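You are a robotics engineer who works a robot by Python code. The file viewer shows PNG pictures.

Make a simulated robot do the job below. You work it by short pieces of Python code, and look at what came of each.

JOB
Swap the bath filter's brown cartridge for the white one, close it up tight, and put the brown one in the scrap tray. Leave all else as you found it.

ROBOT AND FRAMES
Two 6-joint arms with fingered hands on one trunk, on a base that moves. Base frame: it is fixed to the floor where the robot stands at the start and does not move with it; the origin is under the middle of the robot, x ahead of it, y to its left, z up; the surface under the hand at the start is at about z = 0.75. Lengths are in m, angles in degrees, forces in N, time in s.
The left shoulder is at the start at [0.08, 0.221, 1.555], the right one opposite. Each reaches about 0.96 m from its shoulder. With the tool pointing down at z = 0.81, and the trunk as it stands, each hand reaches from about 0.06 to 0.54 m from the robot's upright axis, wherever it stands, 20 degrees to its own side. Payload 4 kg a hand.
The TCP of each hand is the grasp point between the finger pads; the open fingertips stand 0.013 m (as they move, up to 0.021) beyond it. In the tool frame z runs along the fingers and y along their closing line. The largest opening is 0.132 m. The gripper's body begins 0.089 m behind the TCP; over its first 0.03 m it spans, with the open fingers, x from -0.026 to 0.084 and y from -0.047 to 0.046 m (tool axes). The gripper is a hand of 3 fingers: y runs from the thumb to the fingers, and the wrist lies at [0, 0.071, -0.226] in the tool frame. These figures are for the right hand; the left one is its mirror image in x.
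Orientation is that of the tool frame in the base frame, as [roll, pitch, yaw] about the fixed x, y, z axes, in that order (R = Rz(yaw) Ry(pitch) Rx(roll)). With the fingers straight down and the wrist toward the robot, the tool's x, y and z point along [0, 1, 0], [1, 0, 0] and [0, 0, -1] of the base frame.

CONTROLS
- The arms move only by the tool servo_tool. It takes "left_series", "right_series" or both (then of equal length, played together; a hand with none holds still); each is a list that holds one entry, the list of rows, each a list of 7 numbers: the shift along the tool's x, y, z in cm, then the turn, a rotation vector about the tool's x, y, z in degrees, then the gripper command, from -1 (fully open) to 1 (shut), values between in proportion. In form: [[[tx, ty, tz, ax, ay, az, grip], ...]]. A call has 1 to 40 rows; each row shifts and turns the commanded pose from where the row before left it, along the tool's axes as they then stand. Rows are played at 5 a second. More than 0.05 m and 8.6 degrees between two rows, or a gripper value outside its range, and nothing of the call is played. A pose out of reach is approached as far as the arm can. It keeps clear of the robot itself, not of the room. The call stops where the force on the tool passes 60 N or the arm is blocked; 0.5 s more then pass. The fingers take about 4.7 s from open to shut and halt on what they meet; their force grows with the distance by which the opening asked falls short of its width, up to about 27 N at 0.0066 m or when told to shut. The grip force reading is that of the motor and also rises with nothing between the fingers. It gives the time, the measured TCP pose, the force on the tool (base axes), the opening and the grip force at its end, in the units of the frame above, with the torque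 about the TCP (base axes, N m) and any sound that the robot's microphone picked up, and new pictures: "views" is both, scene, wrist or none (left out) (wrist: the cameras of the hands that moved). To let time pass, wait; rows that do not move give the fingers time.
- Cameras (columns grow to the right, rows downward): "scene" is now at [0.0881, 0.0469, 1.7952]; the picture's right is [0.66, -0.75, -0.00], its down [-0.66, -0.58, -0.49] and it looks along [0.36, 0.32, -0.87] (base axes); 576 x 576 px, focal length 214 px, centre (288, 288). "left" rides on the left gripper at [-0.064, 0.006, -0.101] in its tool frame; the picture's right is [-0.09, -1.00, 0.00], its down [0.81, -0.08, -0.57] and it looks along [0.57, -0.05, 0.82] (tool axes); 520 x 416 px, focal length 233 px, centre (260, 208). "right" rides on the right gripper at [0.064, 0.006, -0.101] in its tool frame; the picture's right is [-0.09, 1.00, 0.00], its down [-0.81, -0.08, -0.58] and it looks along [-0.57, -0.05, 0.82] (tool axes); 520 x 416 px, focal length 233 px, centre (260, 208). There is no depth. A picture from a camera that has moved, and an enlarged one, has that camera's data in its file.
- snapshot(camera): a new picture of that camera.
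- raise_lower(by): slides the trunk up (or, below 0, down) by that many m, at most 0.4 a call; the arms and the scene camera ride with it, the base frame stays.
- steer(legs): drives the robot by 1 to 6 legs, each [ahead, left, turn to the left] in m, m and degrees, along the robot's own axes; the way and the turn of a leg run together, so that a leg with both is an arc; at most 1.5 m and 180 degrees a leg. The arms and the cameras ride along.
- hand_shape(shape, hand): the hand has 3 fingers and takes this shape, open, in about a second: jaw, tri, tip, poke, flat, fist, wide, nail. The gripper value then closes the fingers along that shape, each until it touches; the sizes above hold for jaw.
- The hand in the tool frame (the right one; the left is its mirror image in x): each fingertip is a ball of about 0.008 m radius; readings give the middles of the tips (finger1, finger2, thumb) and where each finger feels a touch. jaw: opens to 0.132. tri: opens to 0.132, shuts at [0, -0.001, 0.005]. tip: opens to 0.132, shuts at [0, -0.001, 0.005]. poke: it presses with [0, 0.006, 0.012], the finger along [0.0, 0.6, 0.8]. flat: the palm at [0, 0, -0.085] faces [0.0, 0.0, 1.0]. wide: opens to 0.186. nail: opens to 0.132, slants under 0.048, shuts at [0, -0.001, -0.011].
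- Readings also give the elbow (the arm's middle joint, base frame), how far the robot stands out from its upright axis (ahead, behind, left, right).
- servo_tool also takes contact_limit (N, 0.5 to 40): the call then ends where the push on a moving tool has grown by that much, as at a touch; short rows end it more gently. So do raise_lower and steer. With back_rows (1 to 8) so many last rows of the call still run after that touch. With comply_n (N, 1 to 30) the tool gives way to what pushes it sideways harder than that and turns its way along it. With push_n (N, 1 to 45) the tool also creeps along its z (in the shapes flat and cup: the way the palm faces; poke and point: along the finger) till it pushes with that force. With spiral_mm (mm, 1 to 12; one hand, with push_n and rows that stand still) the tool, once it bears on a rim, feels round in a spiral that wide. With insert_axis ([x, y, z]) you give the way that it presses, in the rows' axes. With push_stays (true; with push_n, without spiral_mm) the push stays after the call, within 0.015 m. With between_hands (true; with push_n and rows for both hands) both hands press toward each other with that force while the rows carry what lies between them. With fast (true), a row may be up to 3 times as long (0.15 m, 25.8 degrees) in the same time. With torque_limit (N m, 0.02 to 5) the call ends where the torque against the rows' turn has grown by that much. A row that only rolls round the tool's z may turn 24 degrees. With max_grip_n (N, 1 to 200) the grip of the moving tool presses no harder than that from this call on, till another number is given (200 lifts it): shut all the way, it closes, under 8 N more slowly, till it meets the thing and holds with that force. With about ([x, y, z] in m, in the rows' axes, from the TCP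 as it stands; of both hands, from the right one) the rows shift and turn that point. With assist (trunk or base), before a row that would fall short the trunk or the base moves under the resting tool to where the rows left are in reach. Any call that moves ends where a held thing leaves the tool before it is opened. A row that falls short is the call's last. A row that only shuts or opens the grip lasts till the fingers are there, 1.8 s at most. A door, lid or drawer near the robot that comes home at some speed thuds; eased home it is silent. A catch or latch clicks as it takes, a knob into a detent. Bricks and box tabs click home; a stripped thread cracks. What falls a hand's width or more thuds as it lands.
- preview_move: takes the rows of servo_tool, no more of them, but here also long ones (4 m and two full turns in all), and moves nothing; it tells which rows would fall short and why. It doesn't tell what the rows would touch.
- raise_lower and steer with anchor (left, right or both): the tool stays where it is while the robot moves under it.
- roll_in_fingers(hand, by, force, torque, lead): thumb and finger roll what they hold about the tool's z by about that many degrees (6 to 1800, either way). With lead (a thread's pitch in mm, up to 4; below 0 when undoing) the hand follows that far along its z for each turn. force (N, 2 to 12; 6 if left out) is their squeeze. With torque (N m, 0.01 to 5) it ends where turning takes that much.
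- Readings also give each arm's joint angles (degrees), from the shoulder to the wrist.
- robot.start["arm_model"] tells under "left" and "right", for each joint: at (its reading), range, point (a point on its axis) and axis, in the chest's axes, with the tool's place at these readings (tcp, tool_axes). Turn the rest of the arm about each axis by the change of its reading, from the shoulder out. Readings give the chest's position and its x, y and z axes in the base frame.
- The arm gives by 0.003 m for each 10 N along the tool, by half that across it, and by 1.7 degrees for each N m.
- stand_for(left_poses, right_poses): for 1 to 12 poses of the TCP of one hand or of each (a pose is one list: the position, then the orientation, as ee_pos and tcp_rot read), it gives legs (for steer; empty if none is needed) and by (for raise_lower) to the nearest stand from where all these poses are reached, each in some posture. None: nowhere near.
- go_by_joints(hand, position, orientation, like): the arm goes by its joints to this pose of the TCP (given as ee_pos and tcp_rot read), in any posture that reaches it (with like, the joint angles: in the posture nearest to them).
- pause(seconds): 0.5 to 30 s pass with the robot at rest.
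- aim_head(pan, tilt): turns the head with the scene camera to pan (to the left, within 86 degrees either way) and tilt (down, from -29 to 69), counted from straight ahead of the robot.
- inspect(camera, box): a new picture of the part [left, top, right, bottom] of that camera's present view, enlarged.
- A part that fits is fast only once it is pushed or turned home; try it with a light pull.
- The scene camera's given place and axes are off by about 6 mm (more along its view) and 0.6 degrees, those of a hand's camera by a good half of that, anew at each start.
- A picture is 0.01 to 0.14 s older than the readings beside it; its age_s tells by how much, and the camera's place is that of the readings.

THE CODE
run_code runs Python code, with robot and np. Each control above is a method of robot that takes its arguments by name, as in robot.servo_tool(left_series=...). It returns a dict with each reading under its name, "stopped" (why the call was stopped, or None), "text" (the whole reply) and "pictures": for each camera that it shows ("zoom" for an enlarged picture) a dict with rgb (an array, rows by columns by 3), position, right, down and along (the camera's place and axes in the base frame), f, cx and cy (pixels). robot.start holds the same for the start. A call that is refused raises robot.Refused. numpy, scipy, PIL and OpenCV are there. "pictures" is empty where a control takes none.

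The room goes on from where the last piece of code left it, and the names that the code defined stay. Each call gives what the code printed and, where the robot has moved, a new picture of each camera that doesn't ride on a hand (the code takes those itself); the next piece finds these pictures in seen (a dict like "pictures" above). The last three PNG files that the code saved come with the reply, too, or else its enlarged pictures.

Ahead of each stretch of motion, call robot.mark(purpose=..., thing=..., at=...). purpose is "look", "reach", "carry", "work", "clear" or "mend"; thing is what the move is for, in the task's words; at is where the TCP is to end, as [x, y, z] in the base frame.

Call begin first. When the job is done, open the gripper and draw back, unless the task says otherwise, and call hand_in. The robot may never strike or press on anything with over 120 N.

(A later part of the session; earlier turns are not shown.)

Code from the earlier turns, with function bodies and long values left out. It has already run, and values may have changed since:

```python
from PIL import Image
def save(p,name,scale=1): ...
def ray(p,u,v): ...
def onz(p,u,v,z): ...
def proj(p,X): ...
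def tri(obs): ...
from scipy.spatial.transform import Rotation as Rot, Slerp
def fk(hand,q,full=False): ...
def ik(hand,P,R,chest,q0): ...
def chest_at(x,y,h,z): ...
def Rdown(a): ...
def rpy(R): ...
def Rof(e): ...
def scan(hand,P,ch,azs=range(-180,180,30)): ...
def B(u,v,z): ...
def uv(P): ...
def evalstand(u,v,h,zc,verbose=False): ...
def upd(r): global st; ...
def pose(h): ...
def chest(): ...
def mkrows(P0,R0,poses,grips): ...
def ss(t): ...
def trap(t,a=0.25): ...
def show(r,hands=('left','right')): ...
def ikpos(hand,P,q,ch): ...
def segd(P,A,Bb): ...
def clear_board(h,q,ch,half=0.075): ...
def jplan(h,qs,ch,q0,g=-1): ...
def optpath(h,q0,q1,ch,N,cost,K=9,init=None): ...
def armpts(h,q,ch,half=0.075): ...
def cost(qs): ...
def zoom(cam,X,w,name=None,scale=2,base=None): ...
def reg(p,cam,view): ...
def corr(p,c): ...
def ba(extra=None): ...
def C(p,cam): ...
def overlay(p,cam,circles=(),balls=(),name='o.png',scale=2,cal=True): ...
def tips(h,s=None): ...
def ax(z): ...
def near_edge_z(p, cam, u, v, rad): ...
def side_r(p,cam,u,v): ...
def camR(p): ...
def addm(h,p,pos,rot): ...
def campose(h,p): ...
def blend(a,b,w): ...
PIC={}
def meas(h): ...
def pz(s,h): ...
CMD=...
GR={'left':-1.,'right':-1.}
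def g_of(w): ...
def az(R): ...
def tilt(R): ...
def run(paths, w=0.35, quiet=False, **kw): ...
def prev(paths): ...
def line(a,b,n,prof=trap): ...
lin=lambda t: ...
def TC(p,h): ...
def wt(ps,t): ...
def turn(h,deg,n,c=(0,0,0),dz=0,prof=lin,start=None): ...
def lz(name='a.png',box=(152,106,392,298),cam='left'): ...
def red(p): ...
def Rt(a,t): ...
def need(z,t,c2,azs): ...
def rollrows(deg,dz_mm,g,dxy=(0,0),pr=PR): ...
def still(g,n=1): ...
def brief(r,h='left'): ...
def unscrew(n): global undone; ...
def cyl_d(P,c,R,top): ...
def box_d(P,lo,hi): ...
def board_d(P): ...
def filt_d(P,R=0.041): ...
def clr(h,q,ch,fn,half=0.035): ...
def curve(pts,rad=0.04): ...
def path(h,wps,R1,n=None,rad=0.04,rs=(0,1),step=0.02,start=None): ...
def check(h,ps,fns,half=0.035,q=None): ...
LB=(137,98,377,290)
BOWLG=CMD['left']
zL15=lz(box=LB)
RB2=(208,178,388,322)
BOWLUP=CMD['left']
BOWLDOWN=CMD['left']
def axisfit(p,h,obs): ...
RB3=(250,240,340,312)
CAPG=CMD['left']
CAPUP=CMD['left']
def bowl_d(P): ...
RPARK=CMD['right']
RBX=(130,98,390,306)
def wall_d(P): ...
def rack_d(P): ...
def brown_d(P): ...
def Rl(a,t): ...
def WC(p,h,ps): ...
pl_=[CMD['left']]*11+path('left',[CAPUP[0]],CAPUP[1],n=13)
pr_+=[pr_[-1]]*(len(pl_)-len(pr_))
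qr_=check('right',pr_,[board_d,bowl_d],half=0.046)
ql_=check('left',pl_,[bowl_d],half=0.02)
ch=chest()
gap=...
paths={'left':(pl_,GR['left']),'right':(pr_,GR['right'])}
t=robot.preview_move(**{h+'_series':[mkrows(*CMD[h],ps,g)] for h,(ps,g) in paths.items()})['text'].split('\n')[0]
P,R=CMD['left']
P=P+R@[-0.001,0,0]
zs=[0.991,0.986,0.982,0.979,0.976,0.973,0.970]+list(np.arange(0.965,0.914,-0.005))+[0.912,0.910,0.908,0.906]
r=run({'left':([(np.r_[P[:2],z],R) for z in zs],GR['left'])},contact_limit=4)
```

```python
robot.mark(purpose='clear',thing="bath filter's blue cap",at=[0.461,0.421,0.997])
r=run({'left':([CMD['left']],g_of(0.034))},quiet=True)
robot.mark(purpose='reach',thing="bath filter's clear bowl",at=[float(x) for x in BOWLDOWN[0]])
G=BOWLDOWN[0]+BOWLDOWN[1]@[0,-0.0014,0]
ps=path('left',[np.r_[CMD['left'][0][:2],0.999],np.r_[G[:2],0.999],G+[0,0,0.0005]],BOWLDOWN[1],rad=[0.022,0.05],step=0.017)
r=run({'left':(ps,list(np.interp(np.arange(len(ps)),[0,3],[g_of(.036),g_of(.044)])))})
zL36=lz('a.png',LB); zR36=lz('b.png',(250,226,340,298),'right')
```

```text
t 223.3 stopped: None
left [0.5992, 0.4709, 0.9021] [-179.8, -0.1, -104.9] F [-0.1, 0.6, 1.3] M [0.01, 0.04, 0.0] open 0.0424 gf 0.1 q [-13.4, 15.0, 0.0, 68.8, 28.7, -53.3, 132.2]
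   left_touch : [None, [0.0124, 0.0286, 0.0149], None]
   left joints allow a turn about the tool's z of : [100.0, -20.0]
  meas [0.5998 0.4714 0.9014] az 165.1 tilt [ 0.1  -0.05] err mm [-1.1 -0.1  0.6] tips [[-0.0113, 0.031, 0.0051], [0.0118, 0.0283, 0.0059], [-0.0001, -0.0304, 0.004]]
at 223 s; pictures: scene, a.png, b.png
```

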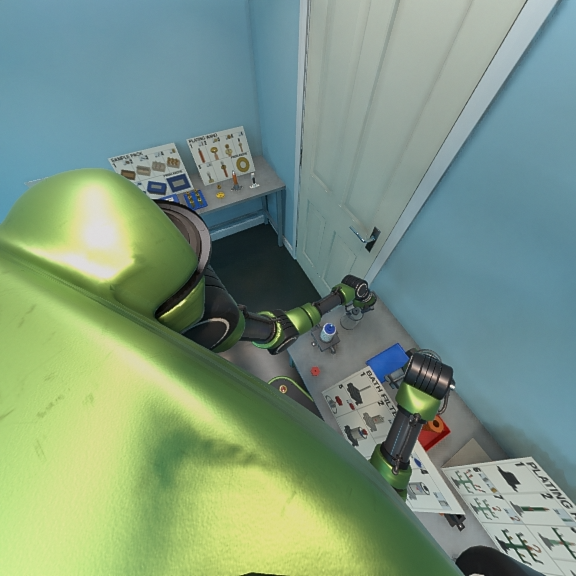

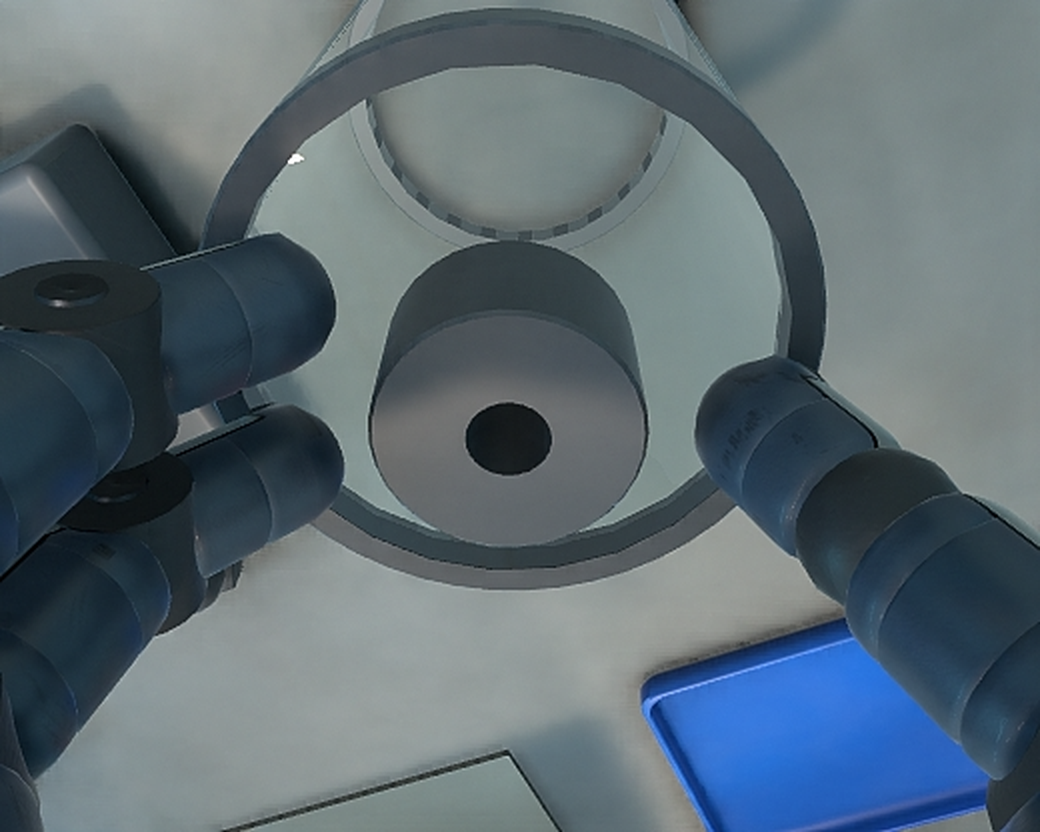

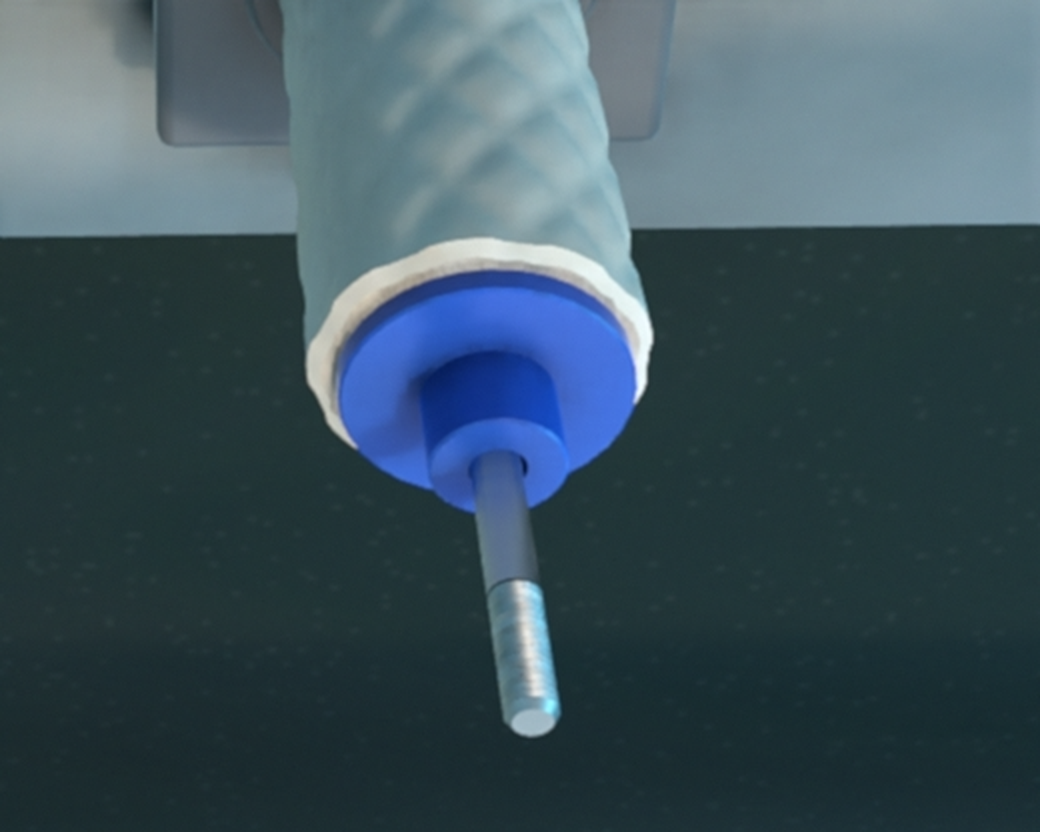

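```python
P,R=CMD['left']; g=(P+[0,0,0.001],R)
r=run({'left':([g]*6,[g_of(0.04)]+[g_of(0.018)]*5)},max_grip_n=200)
zL37=lz('a.png',LB)
robot.mark(purpose='carry',thing="bath filter's clear bowl",at=[float(x) for x in BOWLG[0]])
T=BOWLUP[0]
if r['left_gripper_force']>15:
    ps=path('left',[np.r_[CMD['left'][0][:2],1.14],np.r_[T[:2],1.14],np.r_[T[:2],1.075]],BOWLUP[1],rad=[0.07,0.03],step=0.019)
    r=run({'left':(ps,GR['left'])})
    zL38=lz('a.png',LB); zR38=lz('b.png',(208,230,388,374),'right'); zS38=zoom('scene',ax(0.94),60,'c.png')
```

```text
t 225.2 stopped: None
left [0.599, 0.4713, 0.9024] [-179.9, -0.1, -105.0] F [0.2, -0.1, 0.6] M [0.02, 0.06, 0.01] open 0.029 gf 27.1 q [-13.4, 15.0, 0.0, 68.8, 28.6, -53.5, 132.2]
   left_mean force : [-0.36, 0.18, -0.12]
   left_touch : [[-0.0073, 0.0169, 0.0049], [0.0094, 0.0143, 0.0033], [0.0002, -0.012, 0.0022]]
   right_mean force : [0.01, 0.26, -0.2]
   left joints allow a turn about the tool's z of : [100.0, -20.0]
  meas [0.5996 0.4718 0.9017] az 165.0 tilt [ 0.01 -0.03] err mm [-0.9  0.4 -0.2] tips [[-0.0116, 0.0211, 0.004], [0.0121, 0.0187, 0.0037], [-0.0002, -0.018, 0.002]]
t 230.0 stopped: None
left [0.4565, 0.4197, 1.0749] [-179.8, -0.1, -104.9] F [0.2, 0.0, -1.3] M [-0.01, -0.02, 0.0] open 0.029 gf 26.8 q [-12.3, -6.2, 0.0, 123.6, 23.4, -84.2, 146.7]
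   left_touch : [[-0.008, 0.0165, 0.0034], [0.0086, 0.013, 0.0041], [0.0, -0.0131, 0.0024]]
   left joints allow a turn about the tool's z of : [50.0, -20.0]
  meas [0.4571 0.4206 1.0749] az 165.1 tilt [ 0.09 -0.07] err mm [-0.7  0.5 -0.1] tips [[-0.0116, 0.0211, 0.004], [0.0122, 0.018, 0.004], [-0.0002, -0.018, 0.002]]
at 230 s; pictures: scene, a.png, b.png, c.png
```

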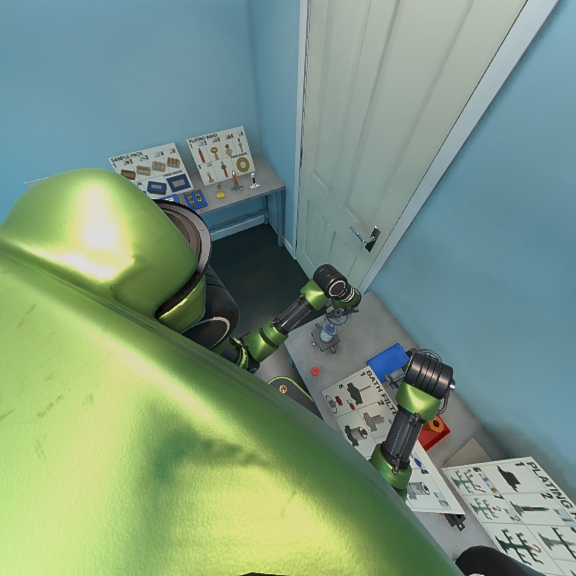

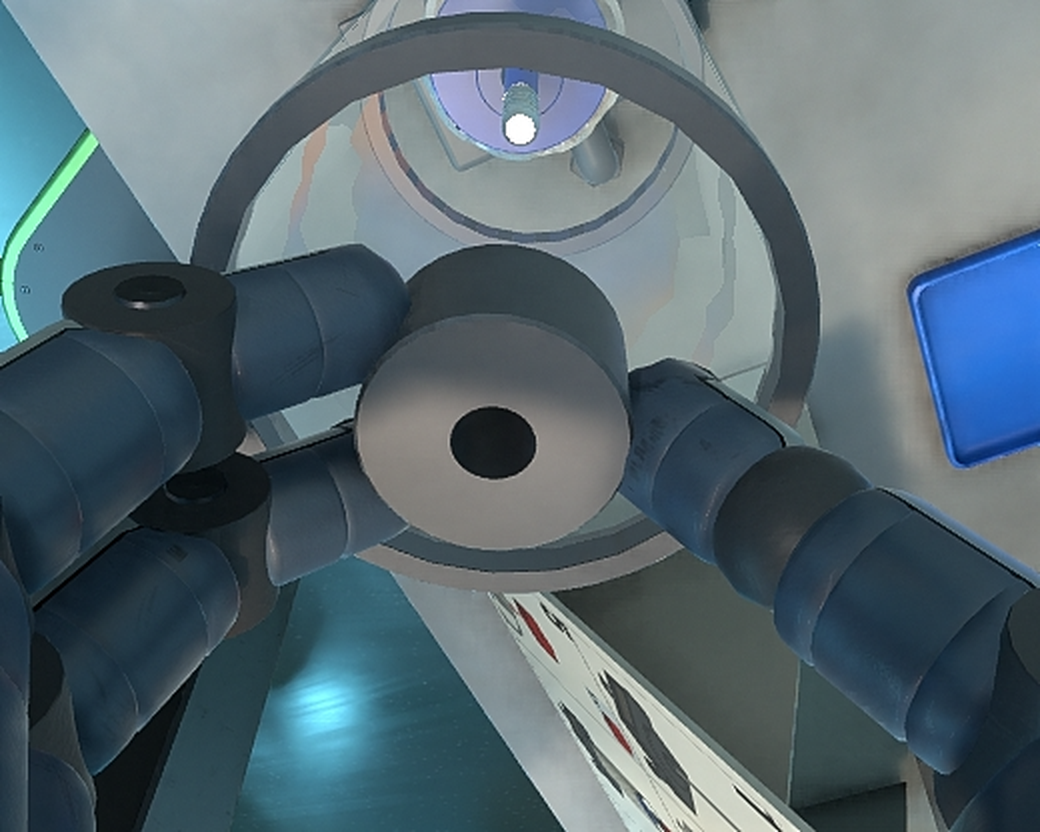

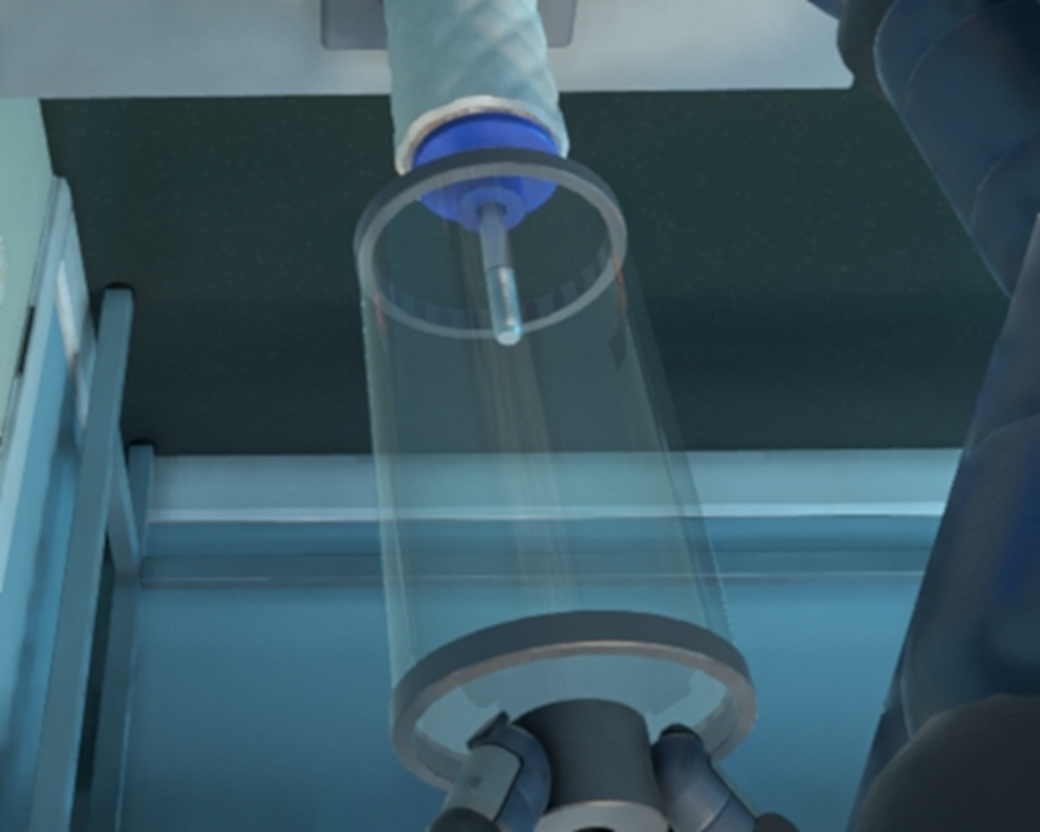

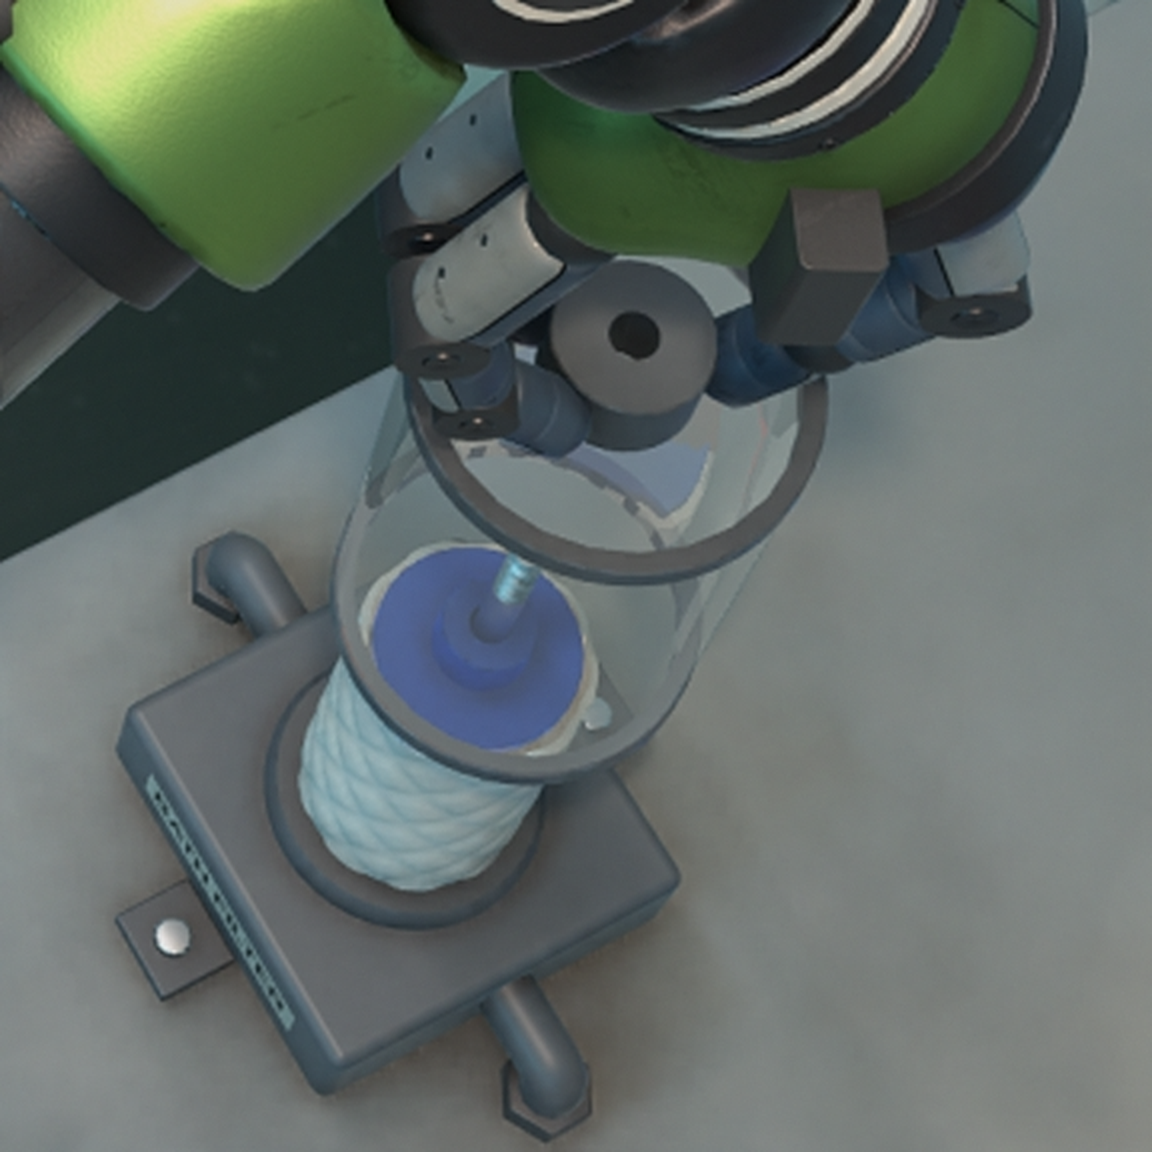

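```python
def overlayT(p,h,circles,name,scale=2):
    overlay(TC(p,h),h,circles=circles,name=name,cal=False,scale=scale)
zL39=lz('a.png',(200,70,330,174))
ims=[Image.fromarray(np.asarray(z['rgb']).astype(np.uint8)).crop((150,0,380,140)).resize((1150,700),Image.LANCZOS) for z in (zL36,zL38)]
ims[0].save('b.png'); ims[1].save('c.png')
```

```text
at 230 s; pictures: a.png, b.png, c.png
```

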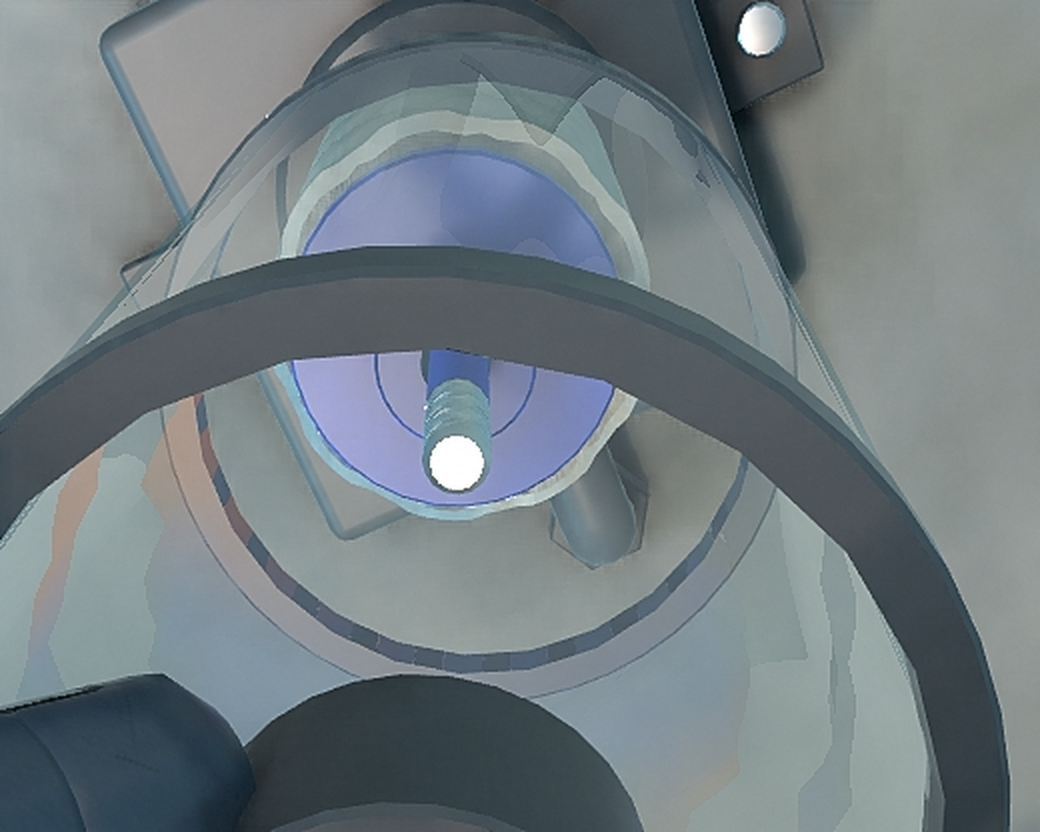

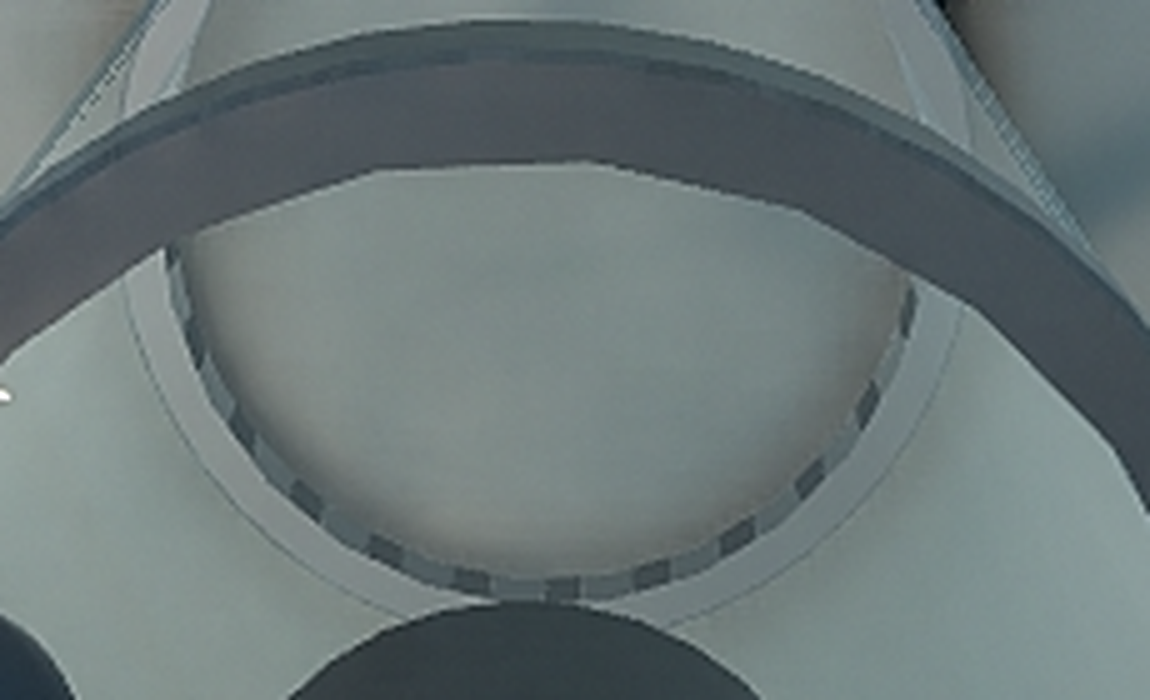

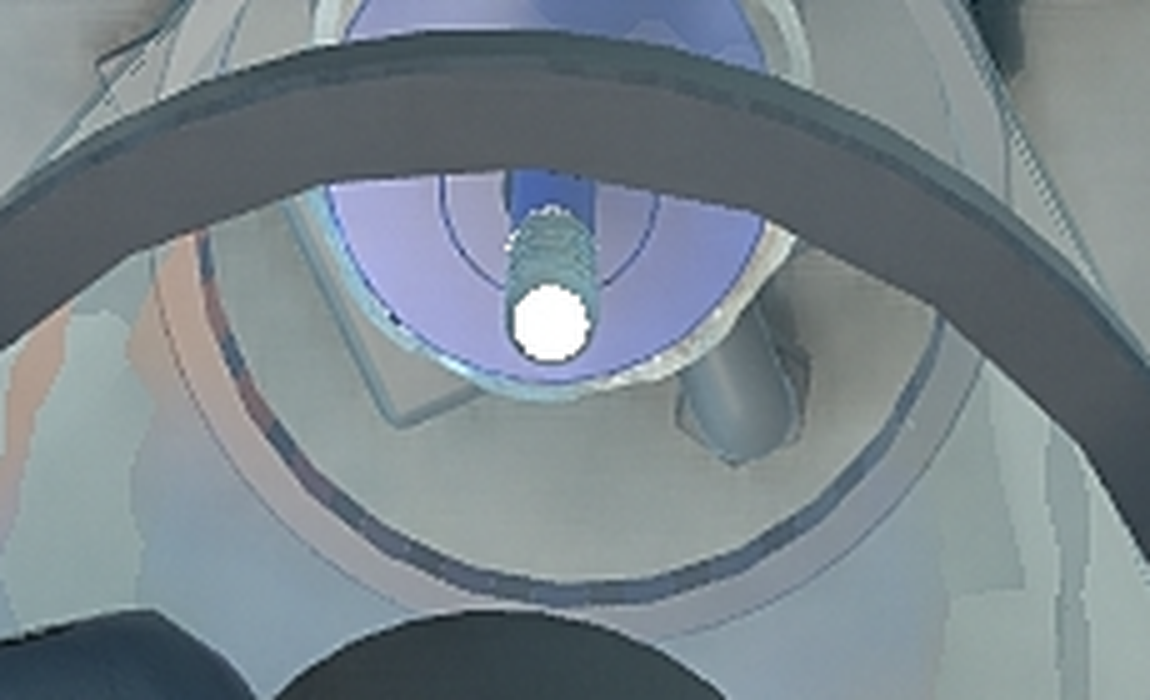

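```python
pc=TC(zL38,'left')
top=onz(pc,493/2,442/2,-0.003); dt=top-onz(pc,508/2,438/2,-0.003)
db=onz(pc,150+579/5,203/5,0.146)-onz(pc,150+543/5,200/5,0.146)
lean=(db-dt)/0.149; print('top',top,'dt',dt,'db',db,'lean deg',np.degrees(lean))
P,R=CMD['left']; rod=onz(TC(zL39,'left'),457/2,462/2,P[2]-0.958); print('rod in tool',rod,'world',P+R@rod)
axis_t=R.T@np.array([0,0,-1.])+lean; axis_t/=np.linalg.norm(axis_t)
aw=R@axis_t; rv=np.cross(aw,[0,0,-1.]); Rn=Rot.from_rotvec(rv).as_matrix()@R
AXL=np.array([0.4568,0.4203])
goal=(np.r_[AXL-(Rn@top)[:2],0.985],Rn); print(goal[0],tilt(Rn))
n=9; ps=[]
for i in range(n):
    s=trap((i+1)/n); p,rr_=blend(CMD['left'],goal,min(1,s/0.3)); p[2]=P[2]+(0.985-P[2])*s; ps.append((p,rr_))
r=run({'left':(ps,GR['left'])})
zL40=lz('a.png',LB); zR40=lz('b.png',RB2,'right'); zS40=zoom('scene',ax(0.86),60,'c.png')
```

```text
top [ 0.0008  0.003  -0.003 ] dt [0.0007 0.0017 0.    ] db [-0.     -0.0034  0.    ] lean deg [-0.2822 -1.9602  0.    ]
rod in tool [-0.0011  0.0005  0.117 ] world [0.4575 0.4214 0.958 ]
[0.4598 0.4203 0.985 ] [-1.9   0.18]
t 232.1 stopped: None
left [0.4583, 0.4197, 0.9849] [178.1, -0.3, -105.0] F [-0.2, -0.3, -1.3] M [-0.03, 0.01, 0.02] open 0.0274 gf 27.2 q [-13.2, -8.2, 0.0, 110.5, 23.3, -71.7, 141.8]
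   left_touch : [[-0.008, 0.0161, 0.0031], [0.009, 0.0144, 0.0038], [0.0003, -0.0135, 0.0028]]
   left joints allow a turn about the tool's z of : [70.0, -20.0]
  meas [0.4586 0.4199 0.9856] az 165.0 tilt [-1.85  0.22] err mm [-1.2 -0.4  0.6] tips [[-0.0117, 0.0194, 0.0039], [0.0122, 0.018, 0.004], [0.0004, -0.0193, 0.0018]]
at 232 s; pictures: scene, a.png, b.png, c.png
```

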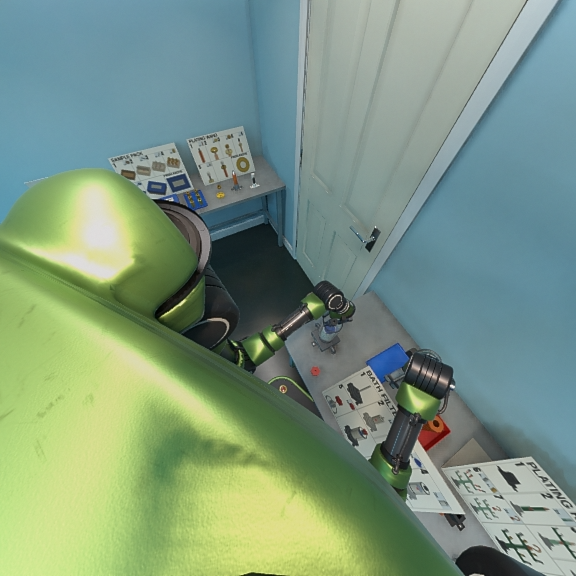

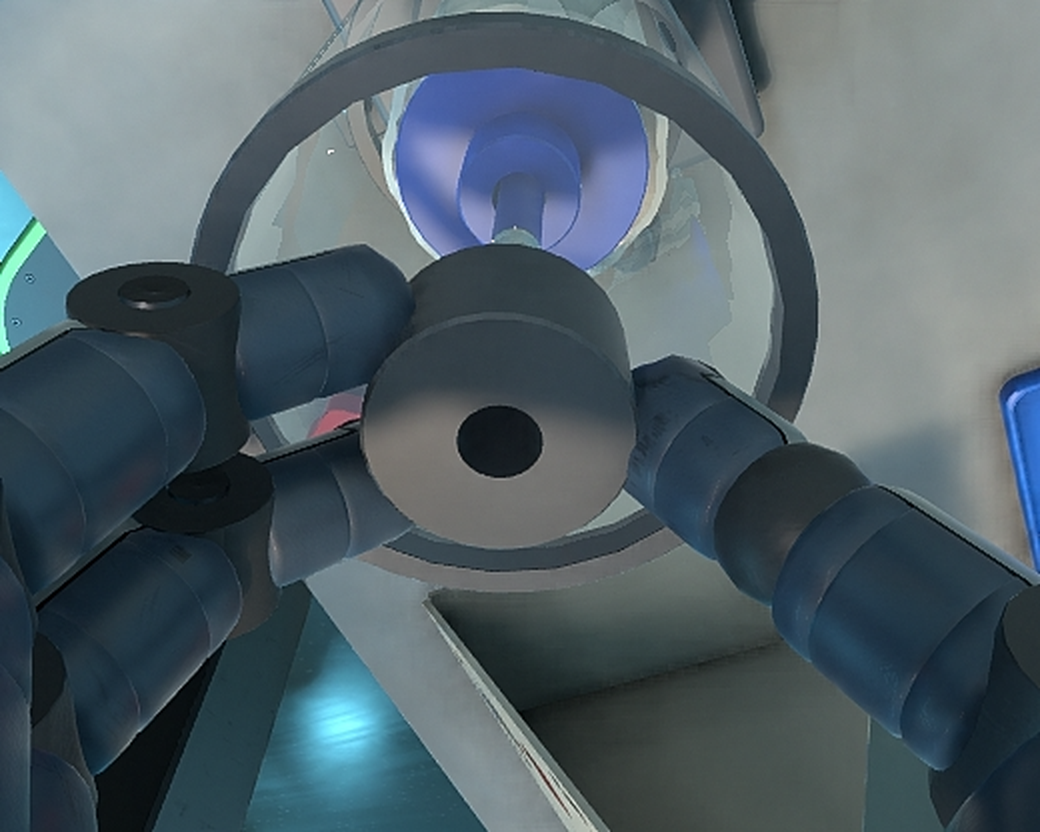

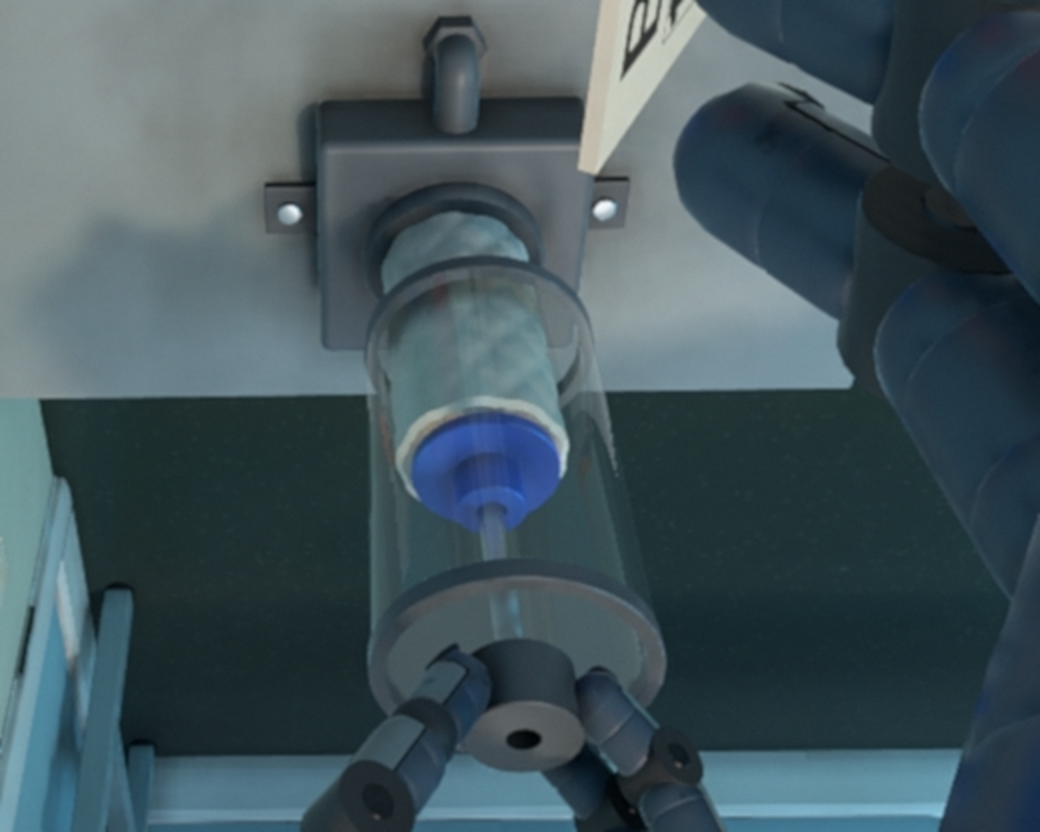

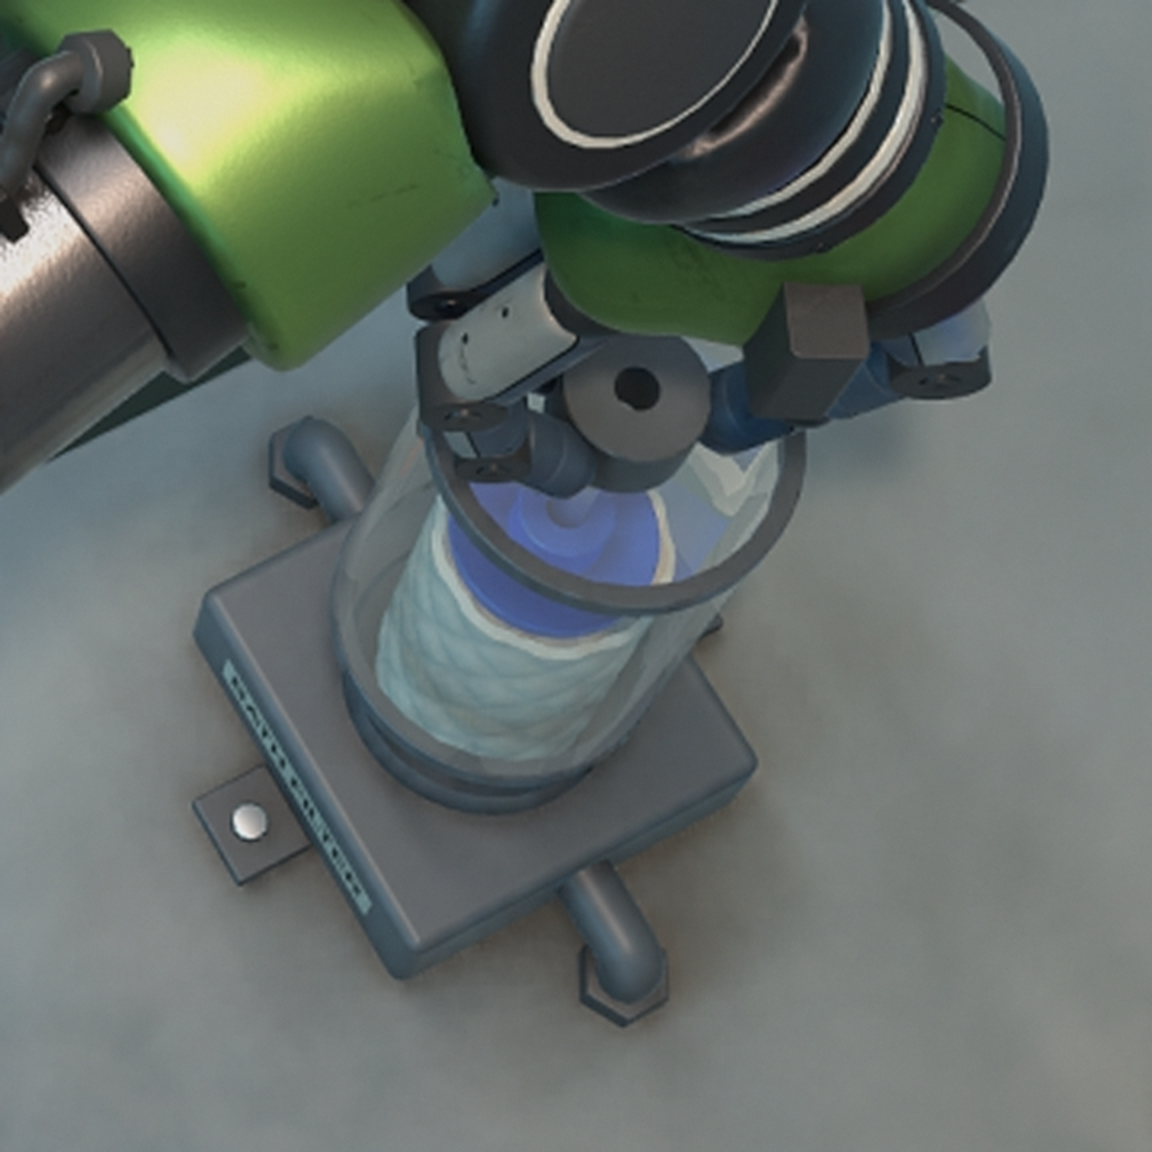

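```python
zL41=lz('a.png',(200,70,330,174))
Image.fromarray(np.asarray(zL40['rgb']).astype(np.uint8)).crop((150,0,380,140)).resize((1150,700),Image.LANCZOS).save('b.png')
Image.fromarray(np.asarray(zL15['rgb']).astype(np.uint8)).crop((150,0,380,140)).resize((1150,700),Image.LANCZOS).save('c.png')
```

```text
at 232 s; pictures: a.png, b.png, c.png
```

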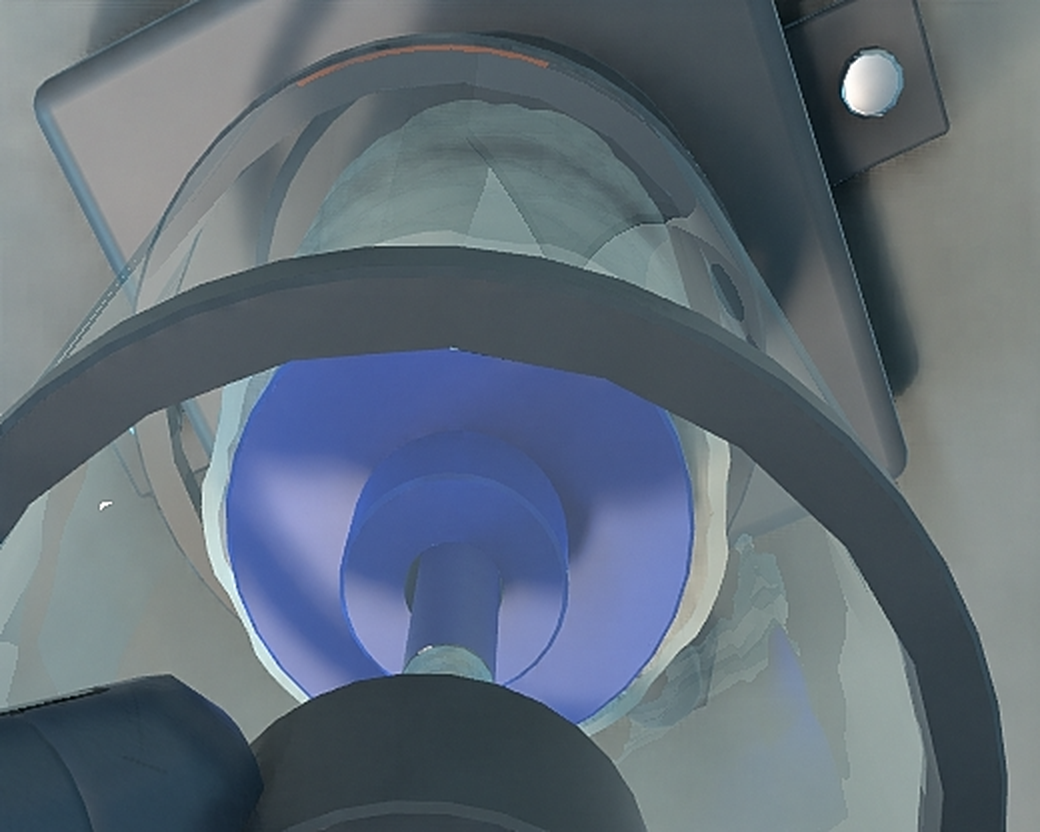

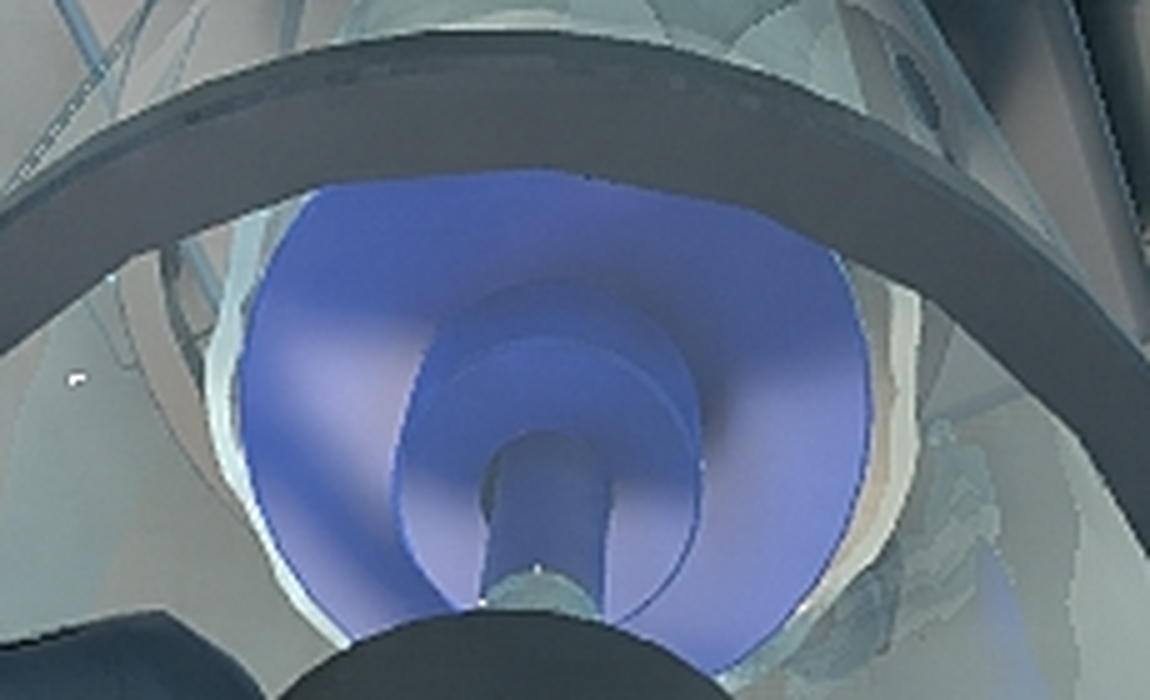

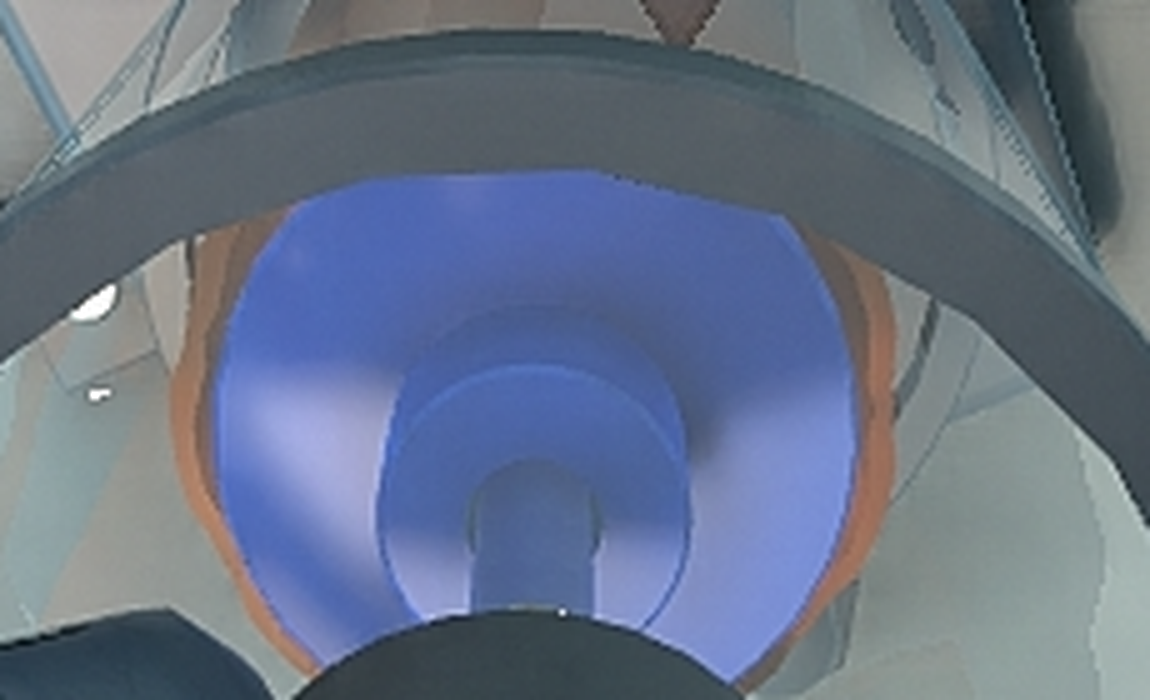

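```python
P,R=CMD['left']; pc=WC(zL41,'left',CMD['left'])
o,d=ray(pc,449/2,680/2); nrm=np.array([-d[1],d[0],0]); nrm/=np.linalg.norm(nrm)
top=onz(TC(zL40,'left'),499.5/2,441/2,-0.003); ent=top+[0,0,0.022]; E=P+R@ent
lat=(o-E)@nrm; print('top',top,'entrance',E,'rod lateral offset',lat*nrm)
Et=E+lat*nrm+np.array([0.0001,0.0004,0])
Rn=blend((P,R),(P,BOWLUP[1]),0.8)[1]; Pn=Et-Rn@ent; print(Pn,tilt(Rn))
ps=[blend((P,R),(np.r_[Pn[:2],0.982],Rn),s) for s in (0.5,1)]+[(np.r_[Pn[:2],z],Rn) for z in (0.979,0.976,0.973,0.970,0.965,0.960,0.955,0.951,0.949)]
r=run({'left':(ps,GR['left'])},contact_limit=4)
zL42=lz('a.png',LB); zR42=lz('b.png',RB2,'right'); zS42=zoom('scene',ax(0.86),60,'c.png')
```

```text
top [ 0.0006  0.0022 -0.003 ] entrance [0.4564 0.4202 0.9663] rod lateral offset [ 0.0002 -0.0001  0.    ]
[0.4592 0.4206 0.9853] [-0.33  0.  ]
t 234.7 stopped: None
left [0.4582, 0.4215, 0.9485] [179.7, 0.1, -104.9] F [-0.9, 0.8, -2.8] M [0.0, 0.03, -0.01] open 0.0274 gf 26.9 q [-12.7, -9.3, 0.0, 105.1, 25.3, -64.6, 138.0]
   left_touch : [[-0.0081, 0.0162, 0.0043], [0.0089, 0.014, 0.0039], [-0.0001, -0.0134, 0.0027]]
   left joints allow a turn about the tool's z of : [80.0, -20.0]
  meas [0.4592 0.4213 0.9479] az 165.1 tilt [-0.29  0.24] err mm [-0.   0.7 -1.1] tips [[-0.0117, 0.0194, 0.0039], [0.0122, 0.018, 0.004], [0.0004, -0.0193, 0.0018]]
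at 235 s; pictures: scene, a.png, b.png, c.png
```

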